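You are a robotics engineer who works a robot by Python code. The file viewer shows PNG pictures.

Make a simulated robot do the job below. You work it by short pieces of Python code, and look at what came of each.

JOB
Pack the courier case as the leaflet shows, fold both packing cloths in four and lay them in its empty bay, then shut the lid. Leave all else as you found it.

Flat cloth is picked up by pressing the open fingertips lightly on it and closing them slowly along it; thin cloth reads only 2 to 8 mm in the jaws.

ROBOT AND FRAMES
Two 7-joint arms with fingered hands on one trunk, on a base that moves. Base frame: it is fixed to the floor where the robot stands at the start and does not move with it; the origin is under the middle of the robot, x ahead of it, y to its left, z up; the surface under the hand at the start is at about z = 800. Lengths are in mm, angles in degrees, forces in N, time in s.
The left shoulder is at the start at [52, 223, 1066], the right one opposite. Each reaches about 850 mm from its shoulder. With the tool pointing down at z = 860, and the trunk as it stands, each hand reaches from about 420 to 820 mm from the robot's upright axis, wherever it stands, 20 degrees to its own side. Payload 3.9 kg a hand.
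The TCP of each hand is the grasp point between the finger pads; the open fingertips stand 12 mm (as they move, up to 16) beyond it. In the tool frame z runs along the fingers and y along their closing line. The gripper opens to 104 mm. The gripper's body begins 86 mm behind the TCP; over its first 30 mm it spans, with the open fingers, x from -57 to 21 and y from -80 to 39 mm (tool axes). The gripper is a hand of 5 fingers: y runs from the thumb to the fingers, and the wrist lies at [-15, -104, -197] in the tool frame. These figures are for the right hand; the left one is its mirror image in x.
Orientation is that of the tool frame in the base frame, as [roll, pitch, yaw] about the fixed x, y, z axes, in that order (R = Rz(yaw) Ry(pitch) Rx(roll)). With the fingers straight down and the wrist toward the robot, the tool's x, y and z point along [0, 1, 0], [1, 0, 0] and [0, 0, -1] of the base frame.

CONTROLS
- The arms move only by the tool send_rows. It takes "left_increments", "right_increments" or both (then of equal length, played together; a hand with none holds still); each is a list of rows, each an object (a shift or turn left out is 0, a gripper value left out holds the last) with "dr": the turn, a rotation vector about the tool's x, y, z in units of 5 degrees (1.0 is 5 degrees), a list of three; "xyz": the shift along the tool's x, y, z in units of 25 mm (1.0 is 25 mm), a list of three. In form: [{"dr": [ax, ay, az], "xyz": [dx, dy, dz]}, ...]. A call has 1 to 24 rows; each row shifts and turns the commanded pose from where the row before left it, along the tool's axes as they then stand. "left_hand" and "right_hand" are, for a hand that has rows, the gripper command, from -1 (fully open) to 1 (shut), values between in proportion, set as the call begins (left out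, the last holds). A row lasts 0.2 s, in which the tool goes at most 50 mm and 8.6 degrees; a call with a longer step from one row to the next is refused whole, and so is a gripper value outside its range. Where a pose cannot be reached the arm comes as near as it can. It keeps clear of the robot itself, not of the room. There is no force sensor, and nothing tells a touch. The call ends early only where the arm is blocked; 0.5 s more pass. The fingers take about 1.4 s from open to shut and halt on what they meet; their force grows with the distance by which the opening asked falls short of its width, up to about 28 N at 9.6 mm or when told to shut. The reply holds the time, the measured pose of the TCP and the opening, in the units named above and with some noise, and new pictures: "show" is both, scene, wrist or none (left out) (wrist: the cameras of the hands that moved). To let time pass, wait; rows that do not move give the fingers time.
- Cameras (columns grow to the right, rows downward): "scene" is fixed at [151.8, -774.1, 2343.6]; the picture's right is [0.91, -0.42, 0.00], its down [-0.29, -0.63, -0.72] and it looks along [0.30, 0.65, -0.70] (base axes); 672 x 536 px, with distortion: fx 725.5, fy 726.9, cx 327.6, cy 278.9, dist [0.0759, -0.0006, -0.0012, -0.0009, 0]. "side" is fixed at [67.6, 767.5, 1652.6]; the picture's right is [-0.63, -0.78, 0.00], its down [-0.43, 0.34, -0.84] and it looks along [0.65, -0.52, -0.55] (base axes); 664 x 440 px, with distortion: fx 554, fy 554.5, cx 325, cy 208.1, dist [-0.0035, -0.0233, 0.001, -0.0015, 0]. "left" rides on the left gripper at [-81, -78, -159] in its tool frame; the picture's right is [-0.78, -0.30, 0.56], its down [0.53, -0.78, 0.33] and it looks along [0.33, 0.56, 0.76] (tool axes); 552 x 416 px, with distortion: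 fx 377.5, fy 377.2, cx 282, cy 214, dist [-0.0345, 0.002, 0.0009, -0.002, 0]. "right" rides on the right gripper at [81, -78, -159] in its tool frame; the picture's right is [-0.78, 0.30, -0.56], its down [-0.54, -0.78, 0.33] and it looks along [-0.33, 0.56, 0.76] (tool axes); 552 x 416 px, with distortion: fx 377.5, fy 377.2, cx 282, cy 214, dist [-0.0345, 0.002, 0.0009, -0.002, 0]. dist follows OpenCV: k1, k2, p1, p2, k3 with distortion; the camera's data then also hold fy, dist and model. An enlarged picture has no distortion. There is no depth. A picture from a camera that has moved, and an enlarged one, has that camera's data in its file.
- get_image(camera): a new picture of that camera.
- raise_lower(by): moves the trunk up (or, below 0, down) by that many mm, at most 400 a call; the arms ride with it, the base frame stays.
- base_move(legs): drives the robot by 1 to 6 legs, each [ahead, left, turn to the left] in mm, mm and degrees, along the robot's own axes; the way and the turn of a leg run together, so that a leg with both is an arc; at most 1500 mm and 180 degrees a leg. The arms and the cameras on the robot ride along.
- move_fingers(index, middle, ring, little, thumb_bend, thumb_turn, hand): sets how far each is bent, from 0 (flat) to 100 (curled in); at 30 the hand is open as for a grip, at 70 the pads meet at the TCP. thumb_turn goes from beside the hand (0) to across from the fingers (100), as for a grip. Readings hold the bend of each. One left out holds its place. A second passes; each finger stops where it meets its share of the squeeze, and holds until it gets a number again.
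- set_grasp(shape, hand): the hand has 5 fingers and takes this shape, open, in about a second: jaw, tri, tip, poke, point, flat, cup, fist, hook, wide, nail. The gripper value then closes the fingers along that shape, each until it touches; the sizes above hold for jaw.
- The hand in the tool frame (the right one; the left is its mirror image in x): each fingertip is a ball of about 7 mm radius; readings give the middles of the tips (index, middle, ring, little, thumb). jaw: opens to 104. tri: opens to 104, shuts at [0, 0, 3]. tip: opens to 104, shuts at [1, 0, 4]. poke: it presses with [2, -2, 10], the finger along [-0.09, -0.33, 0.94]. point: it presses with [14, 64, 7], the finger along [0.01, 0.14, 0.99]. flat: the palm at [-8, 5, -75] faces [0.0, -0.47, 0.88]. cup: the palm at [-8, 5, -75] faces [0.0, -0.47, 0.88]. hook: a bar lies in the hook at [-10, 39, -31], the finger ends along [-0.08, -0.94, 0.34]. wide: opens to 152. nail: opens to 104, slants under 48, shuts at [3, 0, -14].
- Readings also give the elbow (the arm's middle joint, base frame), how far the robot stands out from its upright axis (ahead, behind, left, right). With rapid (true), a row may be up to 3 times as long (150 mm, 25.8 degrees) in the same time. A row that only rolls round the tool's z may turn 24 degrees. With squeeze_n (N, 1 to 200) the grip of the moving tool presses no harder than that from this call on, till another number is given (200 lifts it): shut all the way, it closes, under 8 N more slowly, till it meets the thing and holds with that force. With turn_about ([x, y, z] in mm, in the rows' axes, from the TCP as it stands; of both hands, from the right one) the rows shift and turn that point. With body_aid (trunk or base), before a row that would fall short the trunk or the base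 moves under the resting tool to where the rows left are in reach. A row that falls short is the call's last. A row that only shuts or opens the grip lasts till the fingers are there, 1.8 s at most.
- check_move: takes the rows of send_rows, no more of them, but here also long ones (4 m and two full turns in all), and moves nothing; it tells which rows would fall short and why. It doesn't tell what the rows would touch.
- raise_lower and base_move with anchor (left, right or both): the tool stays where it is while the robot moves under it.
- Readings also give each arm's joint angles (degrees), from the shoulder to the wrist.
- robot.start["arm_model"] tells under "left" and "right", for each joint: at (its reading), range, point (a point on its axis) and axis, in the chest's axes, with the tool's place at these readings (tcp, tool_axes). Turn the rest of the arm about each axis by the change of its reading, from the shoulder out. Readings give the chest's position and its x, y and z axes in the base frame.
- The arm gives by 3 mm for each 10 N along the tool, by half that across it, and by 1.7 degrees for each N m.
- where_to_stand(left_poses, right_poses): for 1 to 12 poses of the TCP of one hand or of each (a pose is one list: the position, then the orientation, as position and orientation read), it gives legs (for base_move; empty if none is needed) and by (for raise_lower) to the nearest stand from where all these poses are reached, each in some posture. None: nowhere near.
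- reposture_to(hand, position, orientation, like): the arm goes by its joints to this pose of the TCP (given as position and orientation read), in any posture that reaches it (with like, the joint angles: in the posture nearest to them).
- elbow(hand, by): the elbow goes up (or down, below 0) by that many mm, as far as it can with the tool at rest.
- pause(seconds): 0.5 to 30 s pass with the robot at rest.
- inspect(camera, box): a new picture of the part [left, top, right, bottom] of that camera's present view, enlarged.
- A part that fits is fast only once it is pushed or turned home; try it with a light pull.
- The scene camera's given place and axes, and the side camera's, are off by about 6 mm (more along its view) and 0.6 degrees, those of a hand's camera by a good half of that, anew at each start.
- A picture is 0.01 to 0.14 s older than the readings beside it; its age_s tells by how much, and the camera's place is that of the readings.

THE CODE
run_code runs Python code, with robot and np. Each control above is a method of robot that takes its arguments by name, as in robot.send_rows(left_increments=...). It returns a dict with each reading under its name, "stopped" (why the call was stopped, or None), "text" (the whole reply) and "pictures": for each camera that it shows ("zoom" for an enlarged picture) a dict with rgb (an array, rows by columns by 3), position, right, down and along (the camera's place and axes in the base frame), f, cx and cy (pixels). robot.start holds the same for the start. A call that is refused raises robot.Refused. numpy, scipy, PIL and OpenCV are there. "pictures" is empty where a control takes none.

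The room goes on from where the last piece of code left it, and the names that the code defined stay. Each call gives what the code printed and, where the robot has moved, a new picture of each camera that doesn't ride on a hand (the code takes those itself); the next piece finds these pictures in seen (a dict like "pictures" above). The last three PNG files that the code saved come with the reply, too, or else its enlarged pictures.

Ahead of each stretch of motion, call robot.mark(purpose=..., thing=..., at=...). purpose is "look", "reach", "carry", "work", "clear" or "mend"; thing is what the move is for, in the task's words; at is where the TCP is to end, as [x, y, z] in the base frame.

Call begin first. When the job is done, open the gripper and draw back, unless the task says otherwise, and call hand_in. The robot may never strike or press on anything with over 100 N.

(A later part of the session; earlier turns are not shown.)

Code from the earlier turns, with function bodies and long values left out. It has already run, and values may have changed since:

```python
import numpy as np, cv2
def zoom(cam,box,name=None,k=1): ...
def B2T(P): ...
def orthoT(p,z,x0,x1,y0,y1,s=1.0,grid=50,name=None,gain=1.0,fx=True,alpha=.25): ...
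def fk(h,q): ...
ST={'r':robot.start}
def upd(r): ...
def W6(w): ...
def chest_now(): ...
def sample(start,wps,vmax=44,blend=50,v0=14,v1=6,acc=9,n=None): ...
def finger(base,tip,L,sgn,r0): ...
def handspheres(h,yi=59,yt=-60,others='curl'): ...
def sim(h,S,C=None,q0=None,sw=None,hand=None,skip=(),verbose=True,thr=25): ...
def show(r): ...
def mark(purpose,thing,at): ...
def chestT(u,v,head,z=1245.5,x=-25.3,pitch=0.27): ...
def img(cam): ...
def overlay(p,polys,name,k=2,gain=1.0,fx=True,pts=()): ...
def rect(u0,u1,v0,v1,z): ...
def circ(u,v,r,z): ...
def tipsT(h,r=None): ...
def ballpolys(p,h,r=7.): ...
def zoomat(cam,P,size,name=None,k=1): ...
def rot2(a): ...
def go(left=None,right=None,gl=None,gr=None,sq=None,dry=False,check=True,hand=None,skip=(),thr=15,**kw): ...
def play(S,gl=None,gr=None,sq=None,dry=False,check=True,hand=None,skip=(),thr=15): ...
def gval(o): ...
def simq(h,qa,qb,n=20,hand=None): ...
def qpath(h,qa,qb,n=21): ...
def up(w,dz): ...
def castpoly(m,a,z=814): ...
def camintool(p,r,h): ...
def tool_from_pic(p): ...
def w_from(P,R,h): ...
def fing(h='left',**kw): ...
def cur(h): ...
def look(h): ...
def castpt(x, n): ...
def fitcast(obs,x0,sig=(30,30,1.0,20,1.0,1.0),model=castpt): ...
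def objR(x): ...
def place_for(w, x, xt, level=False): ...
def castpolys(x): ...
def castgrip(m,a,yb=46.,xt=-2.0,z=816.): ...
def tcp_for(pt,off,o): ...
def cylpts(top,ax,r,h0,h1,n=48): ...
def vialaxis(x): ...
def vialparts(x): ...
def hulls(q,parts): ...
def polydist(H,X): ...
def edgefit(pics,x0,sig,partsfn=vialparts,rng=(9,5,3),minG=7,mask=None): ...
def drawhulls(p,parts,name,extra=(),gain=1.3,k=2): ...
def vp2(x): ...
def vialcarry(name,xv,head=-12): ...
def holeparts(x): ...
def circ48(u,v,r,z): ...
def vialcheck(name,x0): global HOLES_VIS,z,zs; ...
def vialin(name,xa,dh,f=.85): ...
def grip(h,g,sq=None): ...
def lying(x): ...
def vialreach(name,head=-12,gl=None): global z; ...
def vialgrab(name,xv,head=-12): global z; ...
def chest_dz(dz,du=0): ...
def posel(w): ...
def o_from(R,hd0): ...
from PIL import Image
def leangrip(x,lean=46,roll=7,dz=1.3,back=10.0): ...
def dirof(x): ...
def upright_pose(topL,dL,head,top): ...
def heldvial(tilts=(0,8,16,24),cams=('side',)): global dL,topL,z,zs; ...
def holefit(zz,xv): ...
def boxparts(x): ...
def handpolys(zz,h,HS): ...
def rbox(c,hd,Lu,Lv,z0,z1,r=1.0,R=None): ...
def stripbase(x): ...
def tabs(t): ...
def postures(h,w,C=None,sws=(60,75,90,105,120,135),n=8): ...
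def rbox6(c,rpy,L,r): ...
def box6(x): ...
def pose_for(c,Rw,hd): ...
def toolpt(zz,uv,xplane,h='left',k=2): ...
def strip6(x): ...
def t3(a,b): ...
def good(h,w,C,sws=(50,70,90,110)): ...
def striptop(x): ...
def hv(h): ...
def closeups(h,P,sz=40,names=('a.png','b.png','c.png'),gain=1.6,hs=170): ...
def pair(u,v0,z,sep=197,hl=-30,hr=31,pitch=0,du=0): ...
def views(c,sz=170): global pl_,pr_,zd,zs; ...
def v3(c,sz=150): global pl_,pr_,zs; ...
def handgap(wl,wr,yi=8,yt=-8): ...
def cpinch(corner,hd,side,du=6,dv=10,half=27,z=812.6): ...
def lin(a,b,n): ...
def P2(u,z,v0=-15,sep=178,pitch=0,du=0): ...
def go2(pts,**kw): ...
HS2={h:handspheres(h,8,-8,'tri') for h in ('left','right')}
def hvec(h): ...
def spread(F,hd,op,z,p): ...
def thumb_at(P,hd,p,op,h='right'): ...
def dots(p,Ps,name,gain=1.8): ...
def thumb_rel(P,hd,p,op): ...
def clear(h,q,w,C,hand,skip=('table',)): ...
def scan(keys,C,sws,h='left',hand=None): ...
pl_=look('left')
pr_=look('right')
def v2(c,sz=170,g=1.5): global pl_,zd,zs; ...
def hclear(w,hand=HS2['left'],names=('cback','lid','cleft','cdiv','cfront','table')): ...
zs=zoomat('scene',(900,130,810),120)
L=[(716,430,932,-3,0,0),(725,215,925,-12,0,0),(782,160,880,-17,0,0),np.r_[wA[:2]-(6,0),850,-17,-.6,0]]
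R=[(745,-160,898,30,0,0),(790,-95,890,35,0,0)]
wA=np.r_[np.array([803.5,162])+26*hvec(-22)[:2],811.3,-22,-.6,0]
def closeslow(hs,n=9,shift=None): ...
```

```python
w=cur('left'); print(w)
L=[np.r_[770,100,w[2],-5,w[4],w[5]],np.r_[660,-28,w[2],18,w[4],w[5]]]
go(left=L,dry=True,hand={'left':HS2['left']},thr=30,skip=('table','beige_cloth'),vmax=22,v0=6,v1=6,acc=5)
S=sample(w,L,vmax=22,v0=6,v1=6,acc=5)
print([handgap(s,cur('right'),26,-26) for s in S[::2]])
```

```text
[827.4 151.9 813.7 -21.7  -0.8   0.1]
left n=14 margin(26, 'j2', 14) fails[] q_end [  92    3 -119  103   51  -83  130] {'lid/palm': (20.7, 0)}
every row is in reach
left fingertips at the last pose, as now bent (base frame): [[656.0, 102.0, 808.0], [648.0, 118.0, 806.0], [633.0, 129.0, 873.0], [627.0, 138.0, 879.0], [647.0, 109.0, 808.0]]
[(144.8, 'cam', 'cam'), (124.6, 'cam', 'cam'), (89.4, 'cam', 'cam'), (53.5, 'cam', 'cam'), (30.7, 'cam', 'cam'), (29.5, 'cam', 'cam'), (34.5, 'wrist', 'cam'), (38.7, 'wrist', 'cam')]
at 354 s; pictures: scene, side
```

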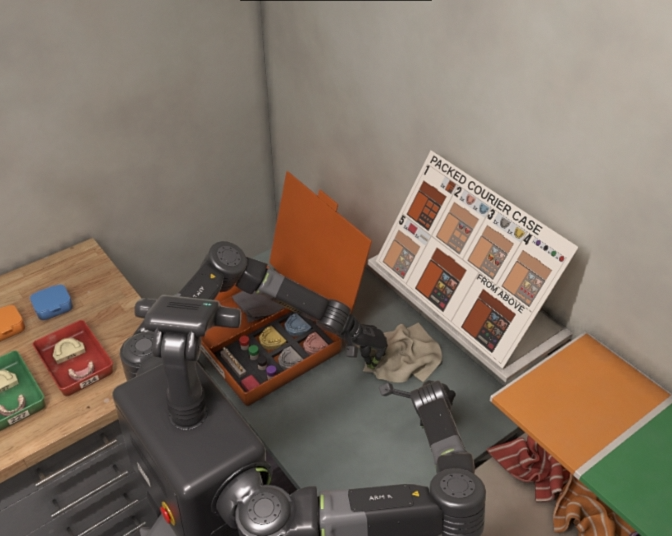

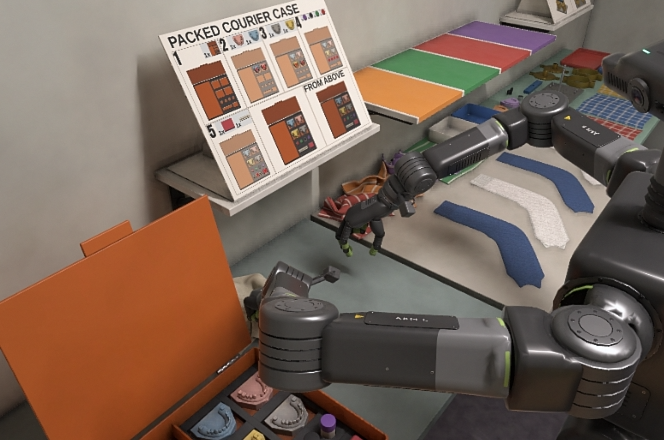

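```python
mark('mend','beige packing cloth: draw it out to the free part of the table',L[-1])
r=go(left=L,right=[(760,-170,895,35,0,0),(715,-200,895,35,0,0)],vmax=22,v0=6,v1=6,acc=5)
v3((770,60,810),150)
print(cur('left'),tipsT('left'))
zd=zoomat('side',(770,60,810),240); drawhulls(zd,[],'b.png',gain=1.3)
```

```text
t=357.6 rows=14 stopped=None
 left: [659.3 -29.1 813.3  17.7  -0.4   0.4] err [-0.7 -1.1 -0.4 -0.3  0.4  0.3] open 0.0 q [  79    8 -106  103   40  -94  119] sw 93 elbow [ 581.6  245.6 1091.5]
 right: [ 714.7 -200.5  895.4   35.1   -0.2    0.1] err [-0.3 -0.5  0.4  0.1 -0.2  0.1] open 38.2 q [  98   58 -112  113   67  -40   31] sw 103 elbow [ 456.9 -497.9 1182.4]
[659.7 -28.9 813.7  17.8  -0.4   0.3] [[661.8 -37.2 810.3]
 [658.2 -20.1 807.6]
 [647.6  -7.3 879.6]
 [644.5   4.  885. ]
 [655.3 -29.4 809.1]]
at 358 s; pictures: scene, side, a.png, c.png, b.png
```

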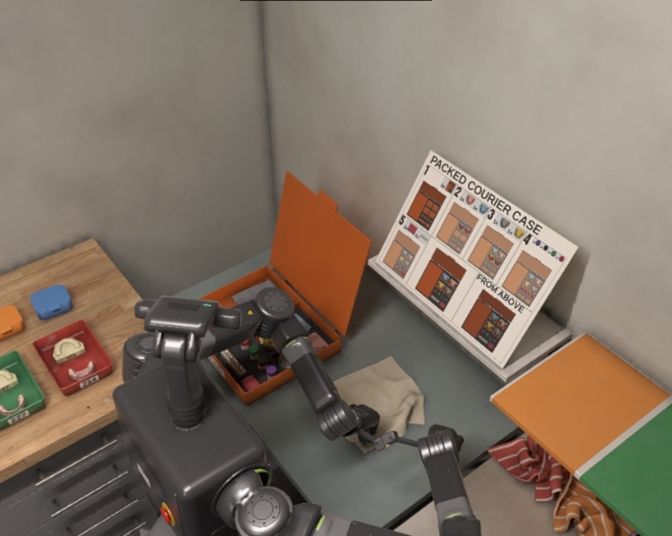

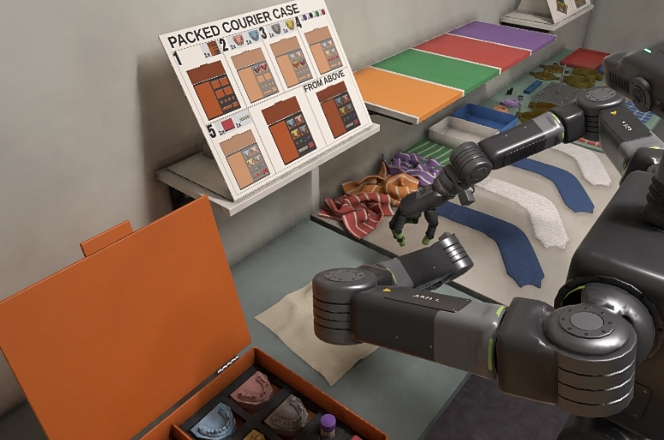

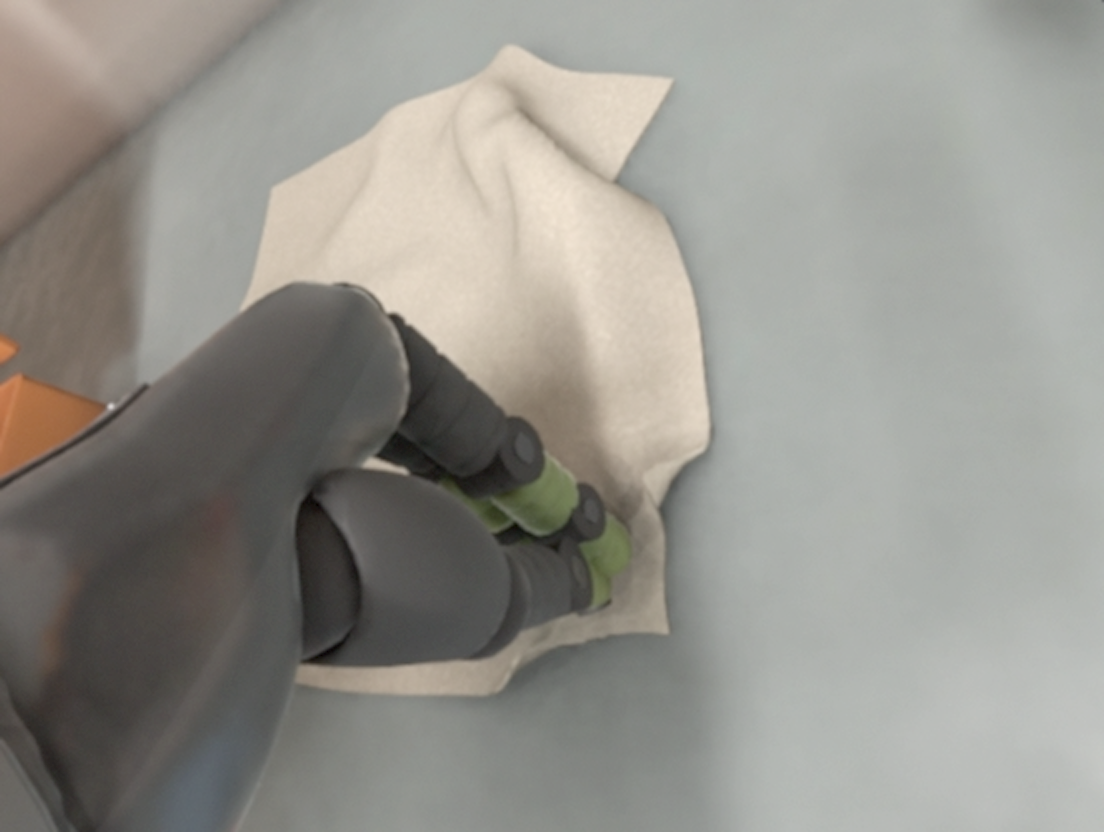

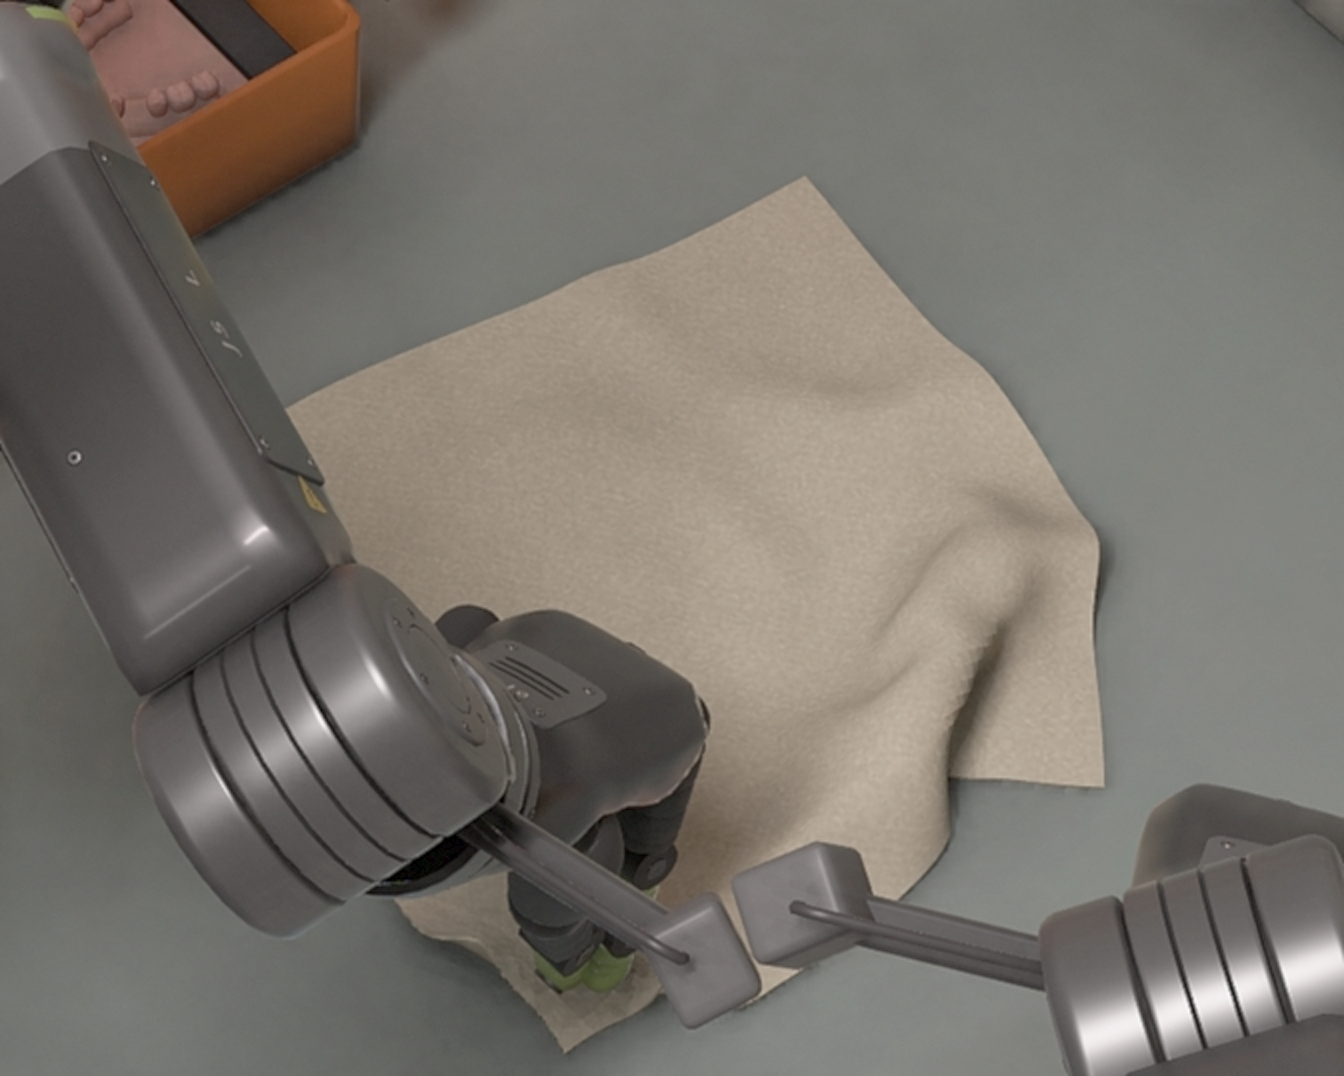

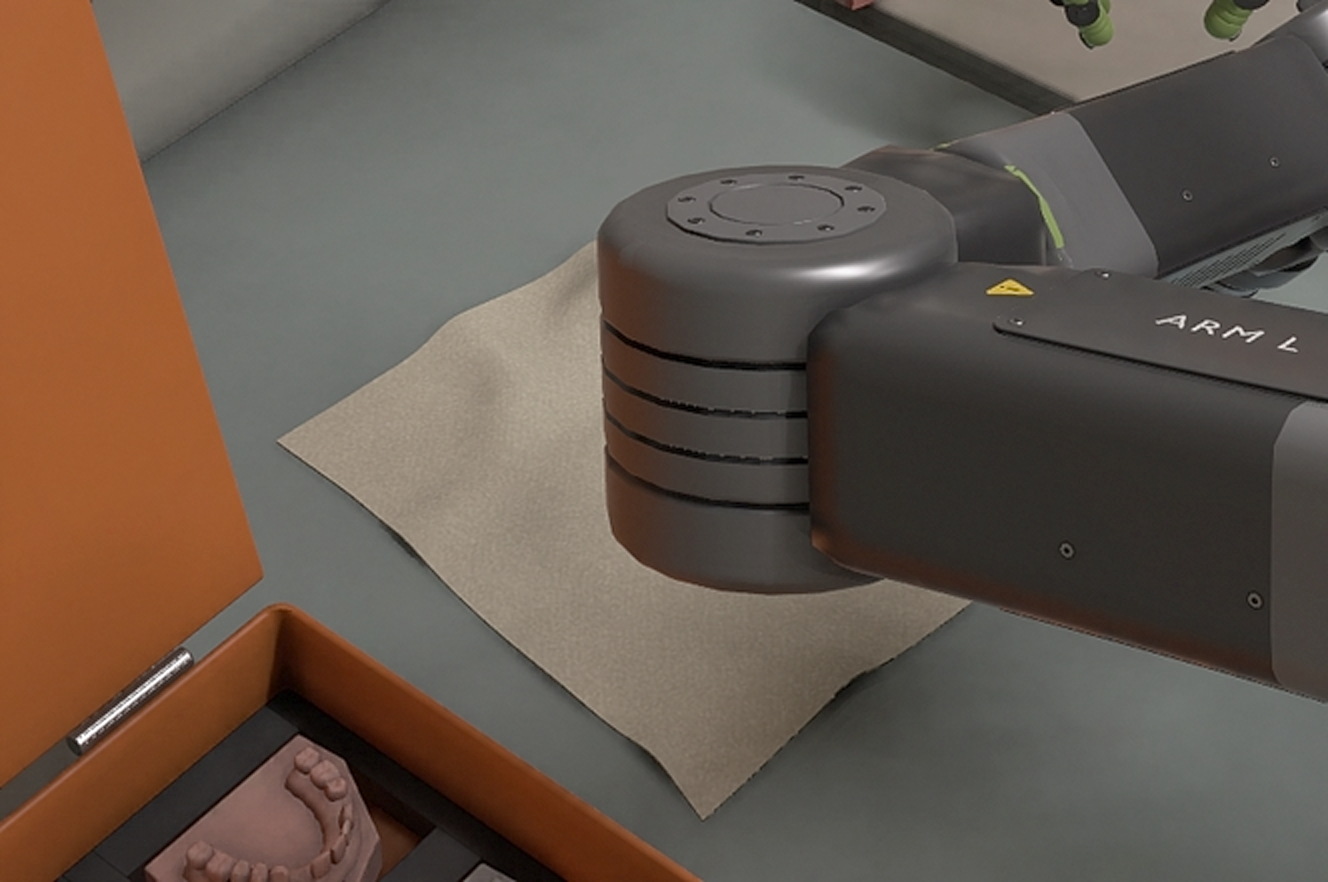

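```python
a=orthoT(zs,802,590,940,-130,240,s=2.6,gain=1.3)
b=orthoT(zd,802,590,940,-130,240,s=2.6,gain=1.3)
c=orthoT(pl_,802,590,940,-130,240,s=2.6,gain=1.2)
Image.fromarray(a).save('a.png');Image.fromarray(b).save('b.png');Image.fromarray(c).save('c.png')
```

```text
at 358 s; pictures: a.png, b.png, c.png
```

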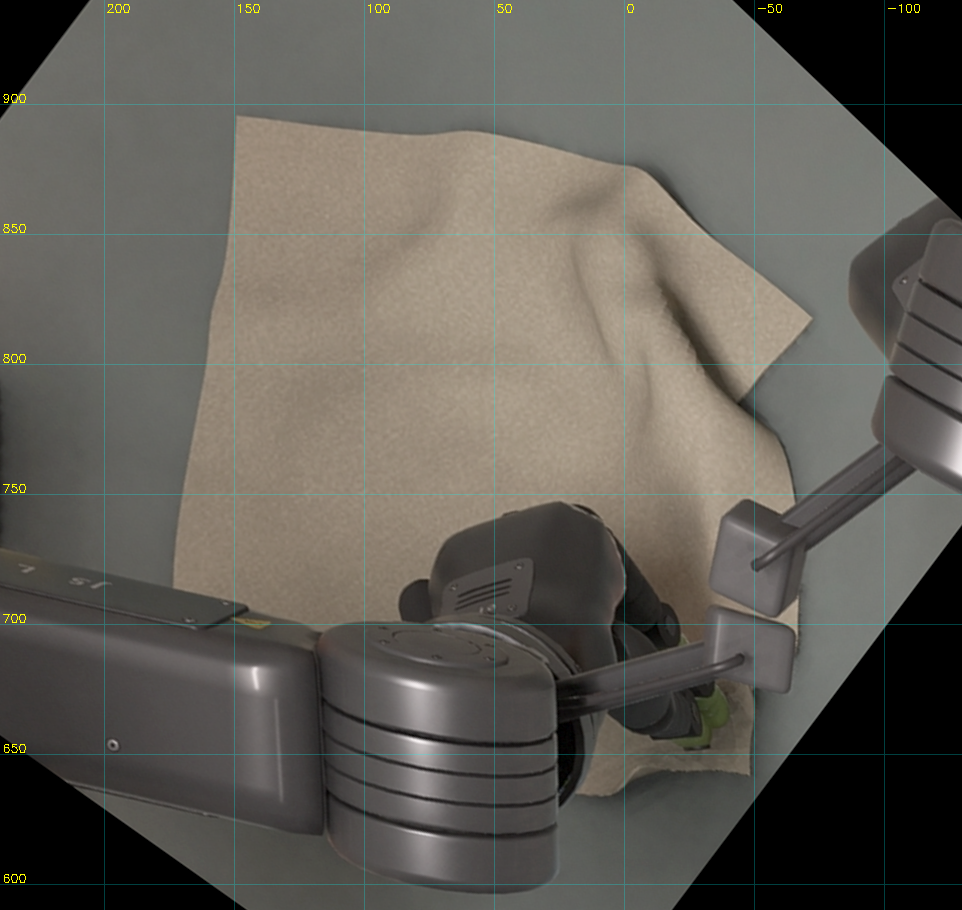

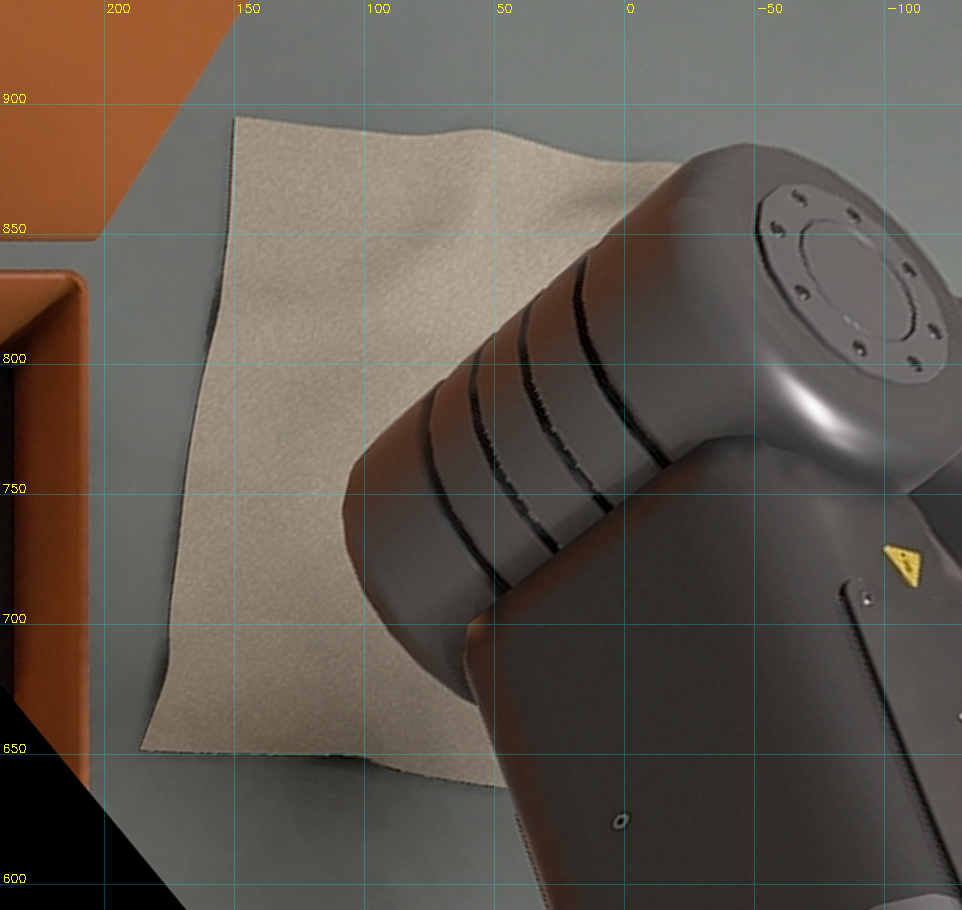

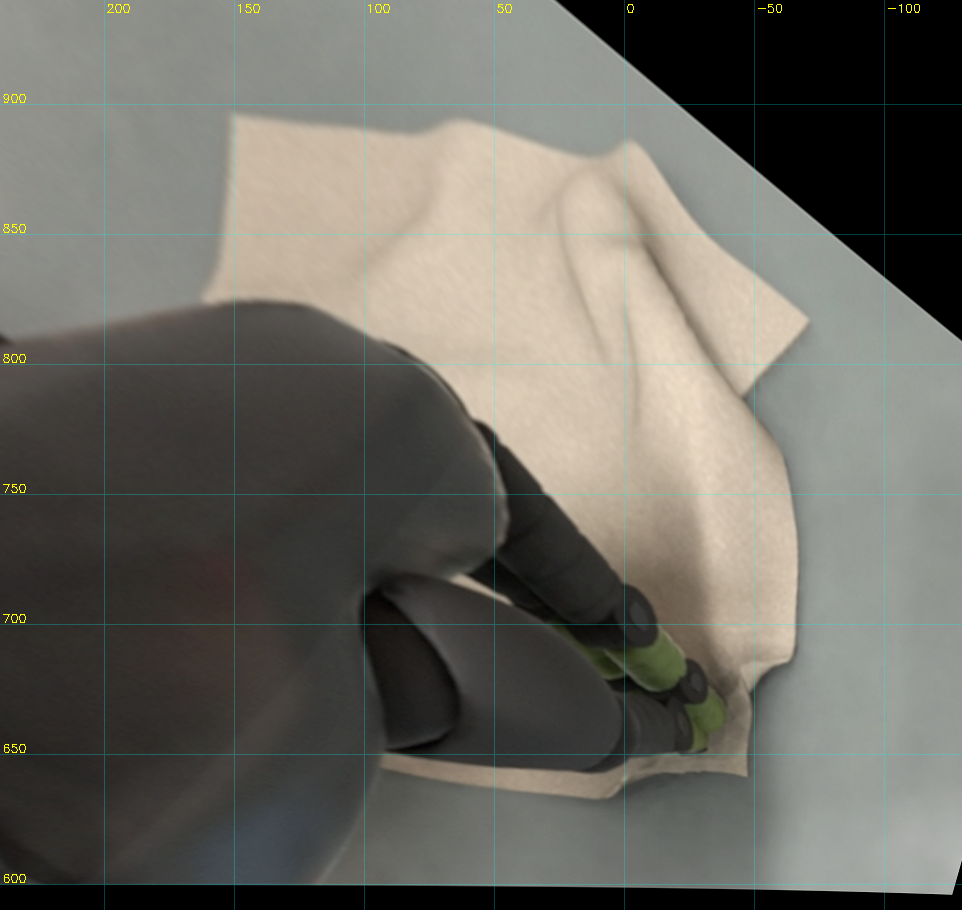

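```python
def armX(h,w,q,hand=None):
    C=chest_now(); HS_,N=hand or HS2[h]; P,R=W6(np.array(w,float))
    pts=fk(h,q)[2]@C[1].T+C[0]; Sh,E,Wr=pts[1],pts[3],pts[5]
    X=np.vstack([np.c_[HS_[:,:3]@R.T+P,HS_[:,3]],[np.r_[E+(Wr-E)*t,46] for t in (.2,.4,.6,.8)],[np.r_[E,68]]]); return X,N+['fore']*4+['elbow']
def armgap(SL,SR,hl=None,hr=None):
    QL=sim('left',SL,verbose=False); QR=sim('right',SR,verbose=False); best=(999,)
    for i in range(len(SL)):
        A_,NA=armX('left',SL[i],QL[i],hl); B_,NB=armX('right',SR[i],QR[i],hr)
        D=np.linalg.norm(A_[:,None,:3]-B_[None,:,:3],axis=2)-A_[:,None,3]-B_[None,:,3]; a,b=np.unravel_index(D.argmin(),D.shape)
        best=min(best,(round(float(D.min()),1),i,NA[a],NB[b]))
    return best
for h0 in (5,15,25):
    R1=[(790,-120,880,22,0,0),(816,-52,845,h0,-.5,0),(816,-52,812,h0,-.5,0)]
    R2=[(854,-82,812,h0+25,-.5,0)]
    S=sample(cur('right'),R1+R2,blend=20)
    print(h0,armgap(np.array([cur('left')]*len(S)),S)); sim('right',S,hand=HS2['right'],thr=50,skip=('table','beige_cloth'))
```

```text
5 (24.1, 2, 'cam', 'cam')
right n=12 margin(31, 'j4', 0) fails[] q_end [  84   24 -106   71   69  -36   31] {}
15 (24.4, 2, 'cam', 'cam')
right n=11 margin(31, 'j4', 0) fails[] q_end [  83   24 -106   67   84  -33    9] {}
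25 (24.4, 2, 'cam', 'cam')
right n=11 margin(31, 'j4', 0) fails[] q_end [  83   23 -105   63  101  -34  -15] {}
at 358 s; pictures: none, as the robot has not moved
```

```python
R1=[(790,-175,895,30,0,0),(816,-80,868,14,-.5,0),(816,-52,836,8,-.5,0),(816,-52,812,8,-.5,0)]
S=sample(cur('right'),R1,blend=20); print(armgap(np.array([cur('left')]*len(S)),S))
mark('reach','beige packing cloth, far right corner',R1[-1])
r=go(right=R1,gr=gval(5),sq=25,blend=20,vmax=38,v1=3,acc=7)
v3((800,-20,810),120)
print(cur('right'),tipsT('right'))
```

```text
(23.2, 9, 'cam', 'fore')
t=360.1 rows=10 stopped=None
 right: [816.7 -51.5 813.6   7.9  -0.3  -0.2] err [ 0.7  0.5  1.6 -0.1  0.2 -0.2] open 6.9 q [  85   20 -108   83   46  -53   76] sw 102 elbow [ 579.2 -324.9 1124.3]
[818.1 -52.4 813.6   8.1  -0.3  -0.2] [[825.6 -42.1 808.9]
 [827.3 -59.1 810.2]
 [813.1 -77.7 868.6]
 [814.2 -88.9 875.7]
 [806.7 -53.5 811.3]]
at 360 s; pictures: scene, side, a.png, b.png, c.png
```

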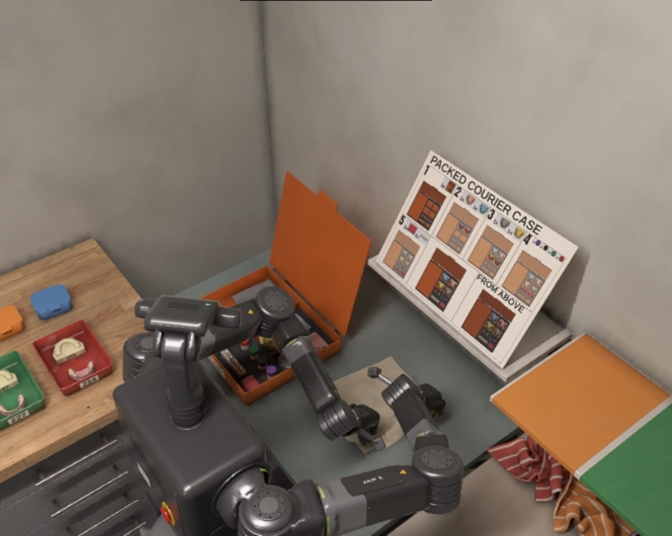

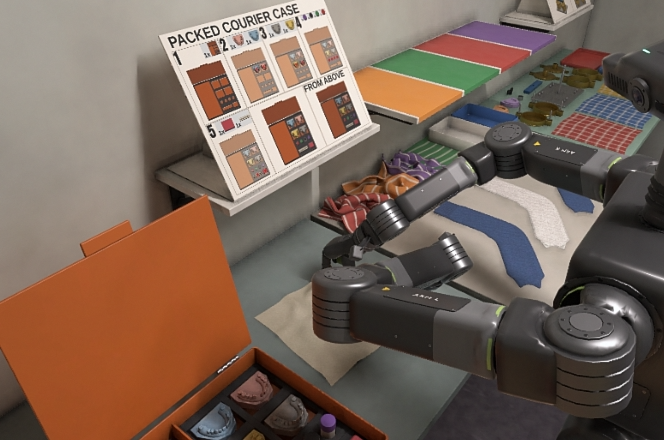

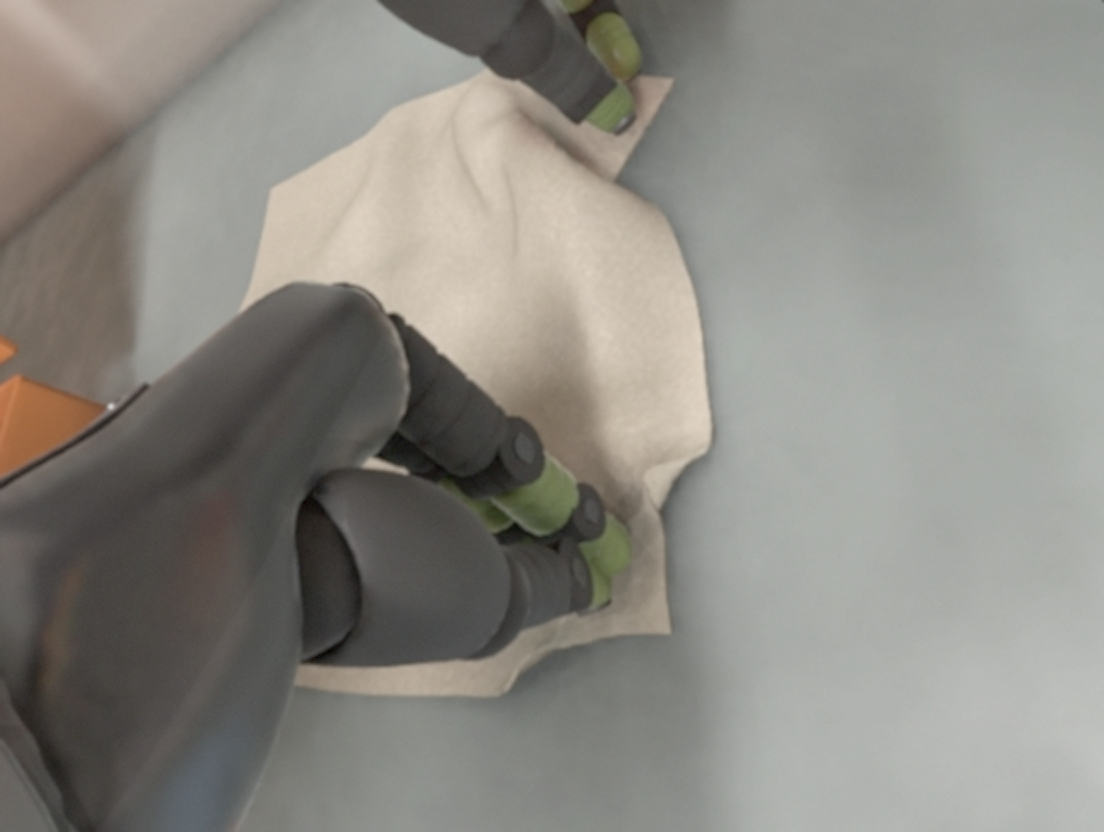

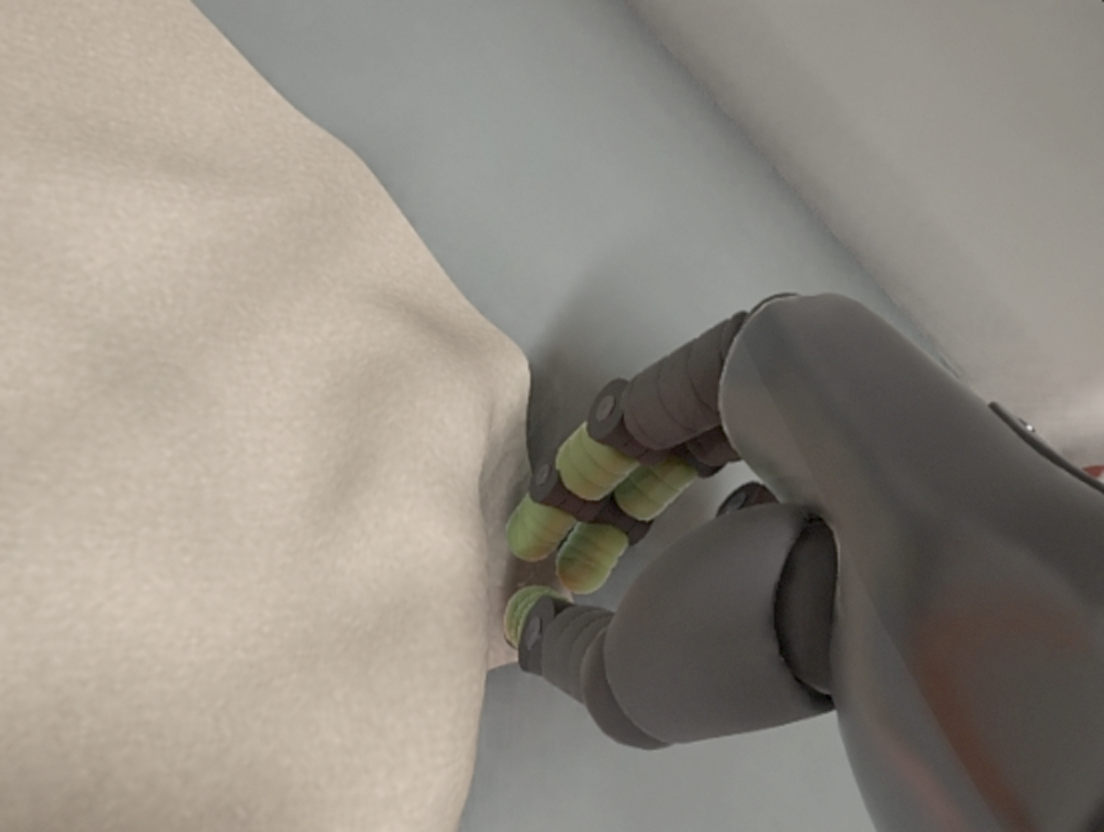

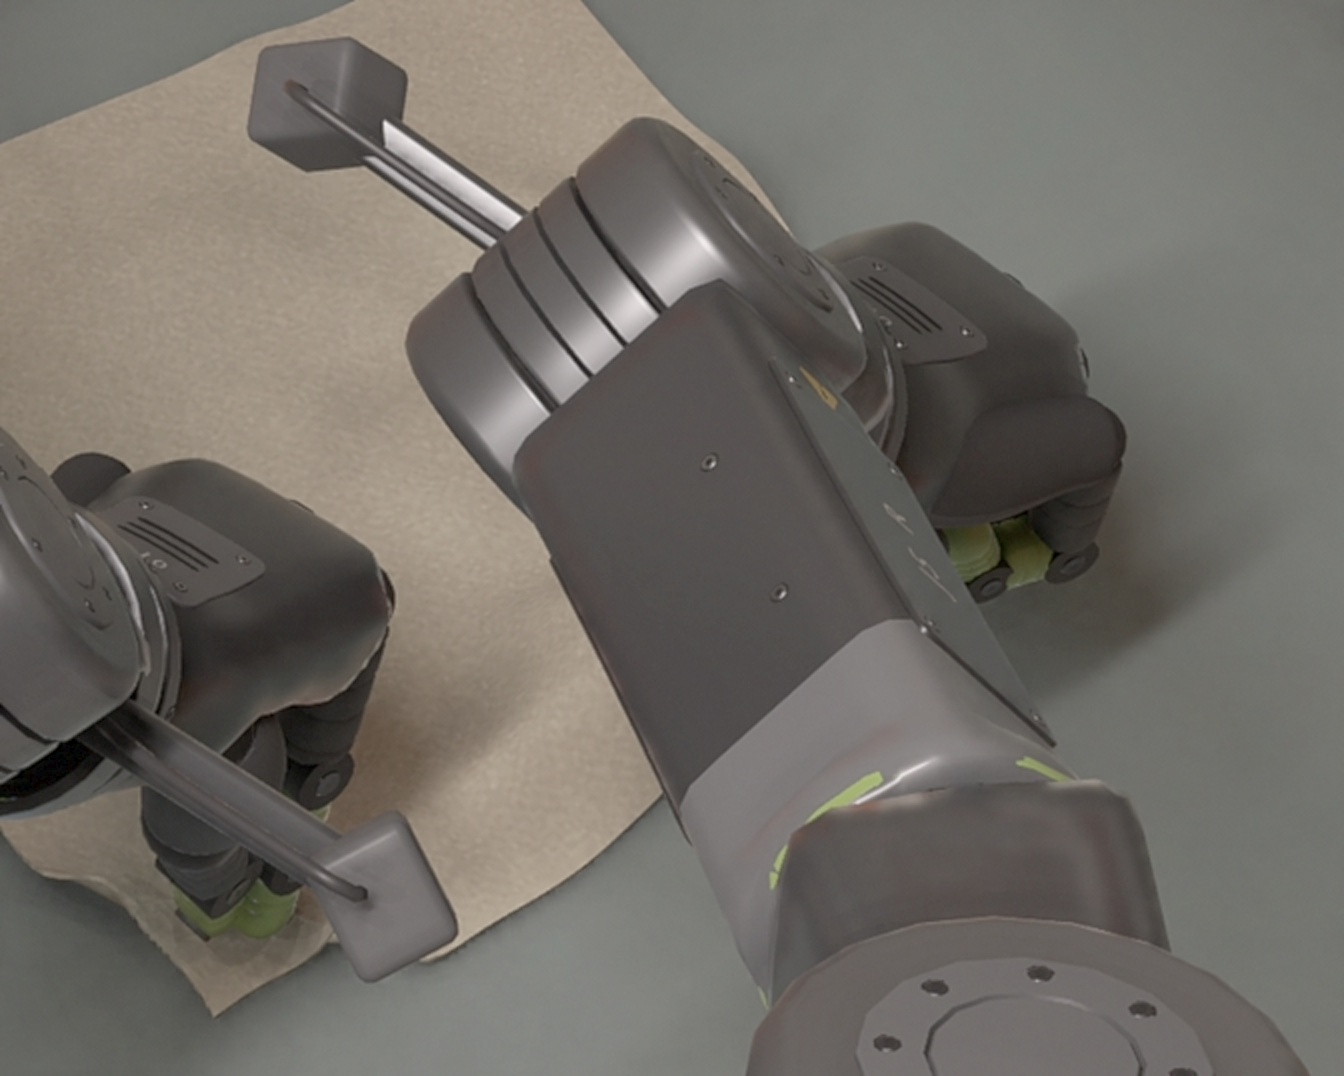

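```python
w=cur('right')
R2=[np.r_[855,-81,w[2]-.4,38,w[4],w[5]]]
mark('work','beige packing cloth: spread it flat',R2[-1])
r=go(right=R2,vmax=14,v0=6,v1=5,acc=5)
v3((770,20,810),150)
print(cur('right'),tipsT('right'))
a=orthoT(pl_,802,590,940,-130,240,s=2.6,gain=1.2,name='a.png'); b=orthoT(pr_,802,590,940,-130,240,s=2.6,gain=1.2,name='b.png')
```

```text
t=363.6 rows=13 stopped=None
 right: [856.6 -80.6 813.6  37.8  -0.1   0. ] err [ 1.6  0.4  0.4 -0.2  0.2  0.2] open 6.9 q [  85   23 -109   68   82  -31   15] sw 105 elbow [ 570.2 -342.  1129.1]
[856.1 -80.  814.7  37.8  -0.1  -0.1] [[ 859.6  -68.   809. ]
 [ 869.4  -81.8  810.2]
 [ 866.4 -105.3  868.5]
 [ 873.  -114.5  875.5]
 [ 848.9  -87.3  811.2]]
at 364 s; pictures: scene, side, c.png, a.png, b.png
```

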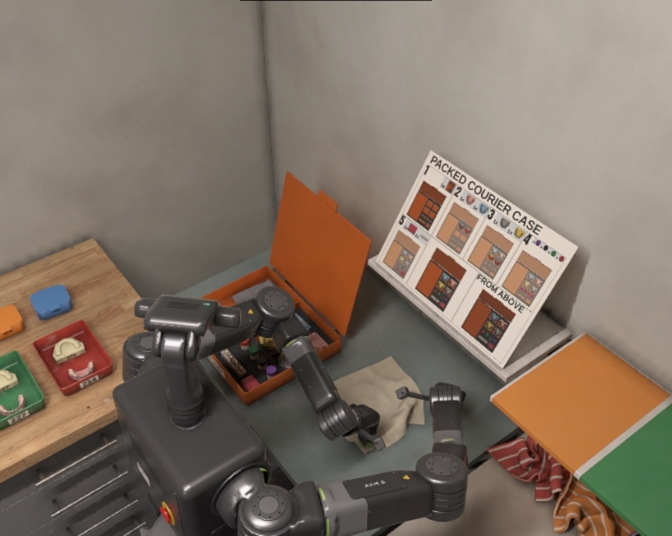

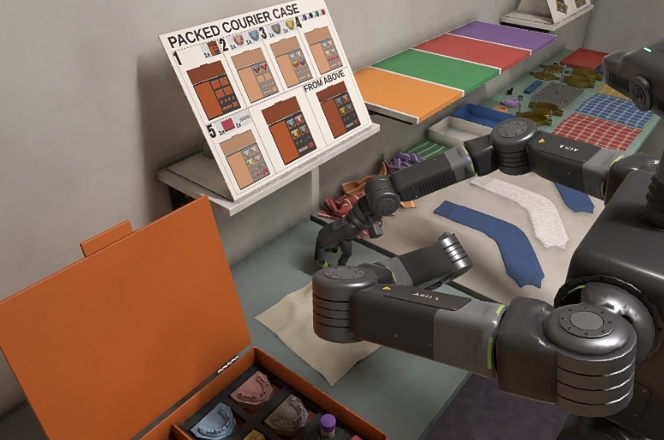

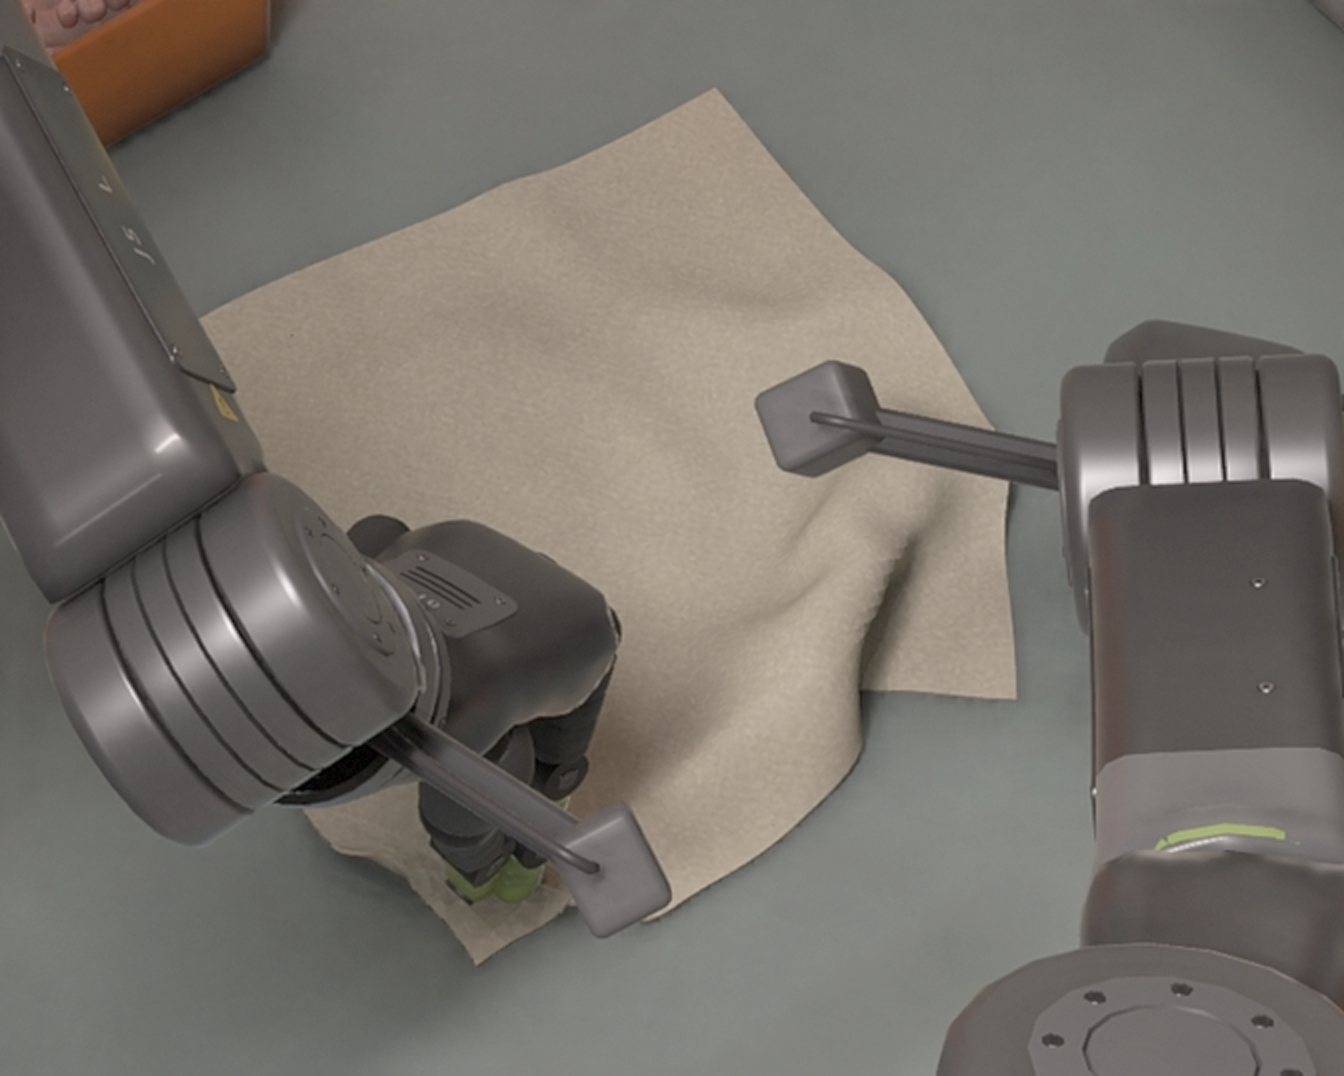

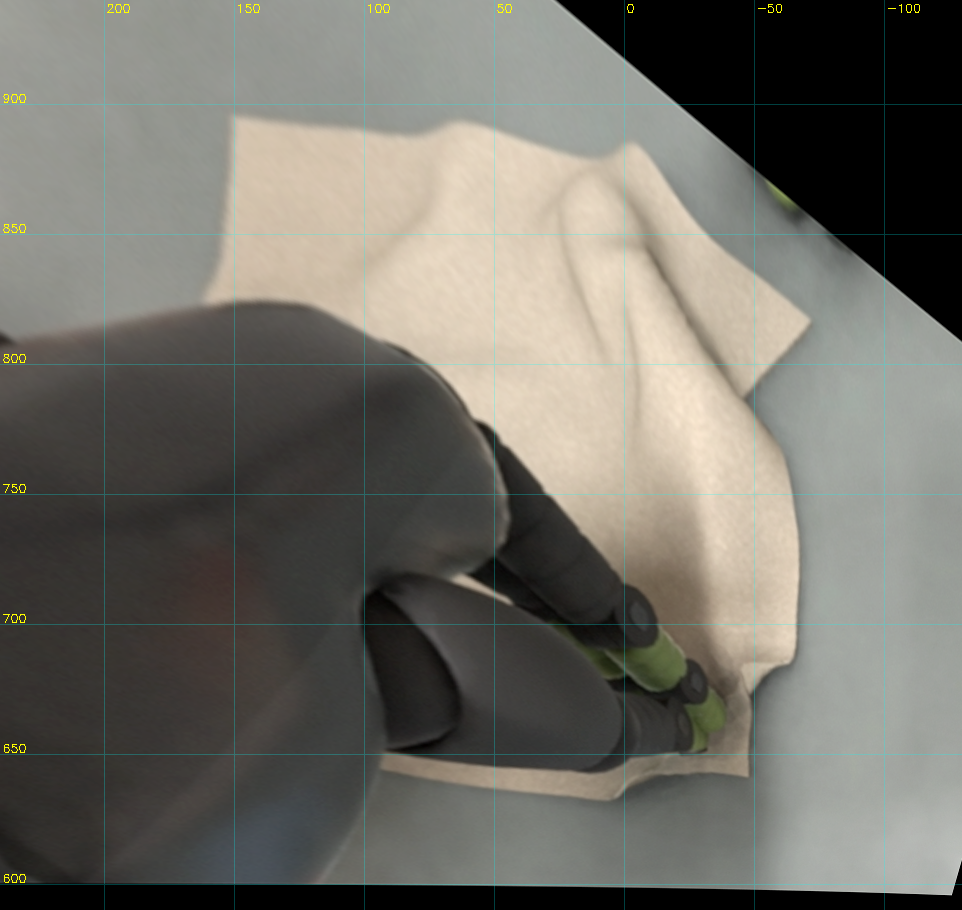

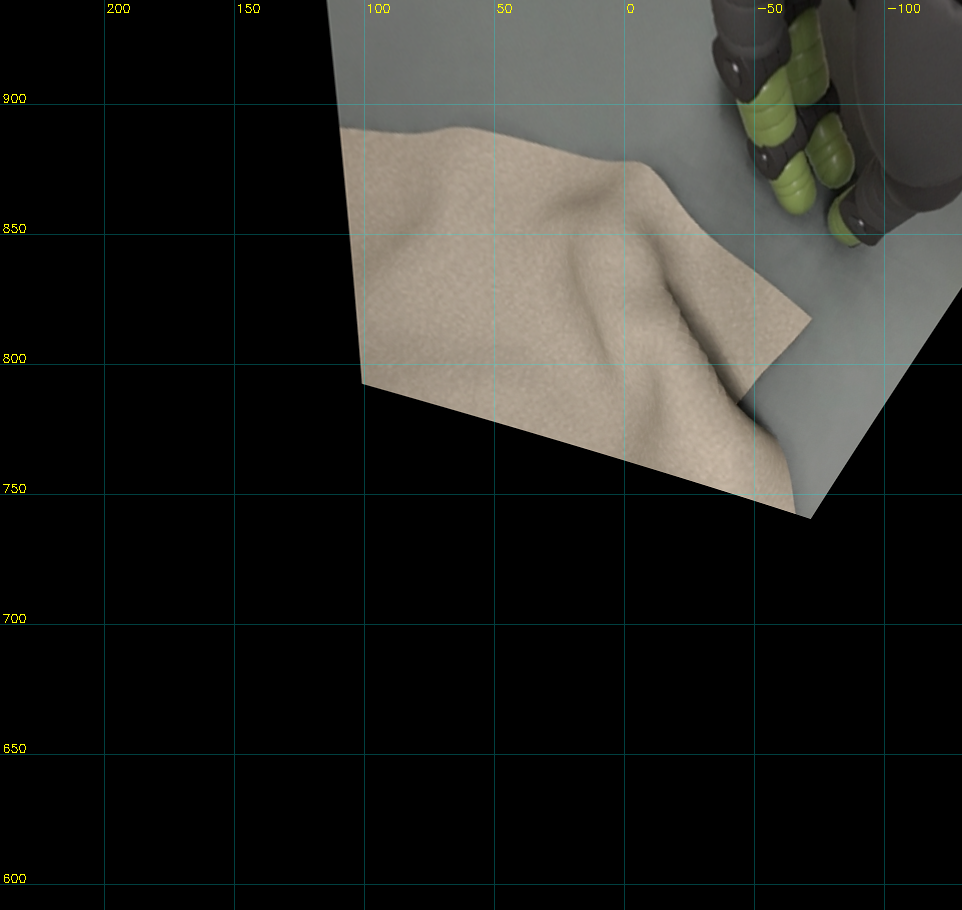

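```python
zd=zoomat('side',(856,-80,830),70); drawhulls(zd,[],'a.png',gain=1.6)
zr=zoom('right',[225,215,345,305+35]); drawhulls(zr,[],'b.png',gain=1.6)
zl=zoom('left',[240,230,380,350]); drawhulls(zl,[],'c.png',gain=1.6)
print(np.array(ST['r']['right_fingertips']),ST['r']['right_bend'])
zz=[]
for i in range(6):
    look('right'); zz.append(cur('right'))
print(np.mean(zz,0),np.std(zz,0))
```

```text
[[  8.1  10.1   4.6]
 [ -8.9   9.4   3.4]
 [-25.6  -7.5 -54.9]
 [-36.9  -8.  -61.9]
 [ -0.6 -10.2   2.4]] [68.0, 68.0, 95.0, 96.0, 68.0, 100.0]
[856.1 -80.  814.7  37.8  -0.1  -0.1] [0. 0. 0. 0. 0. 0.]
at 364 s; pictures: a.png, b.png, c.png
```

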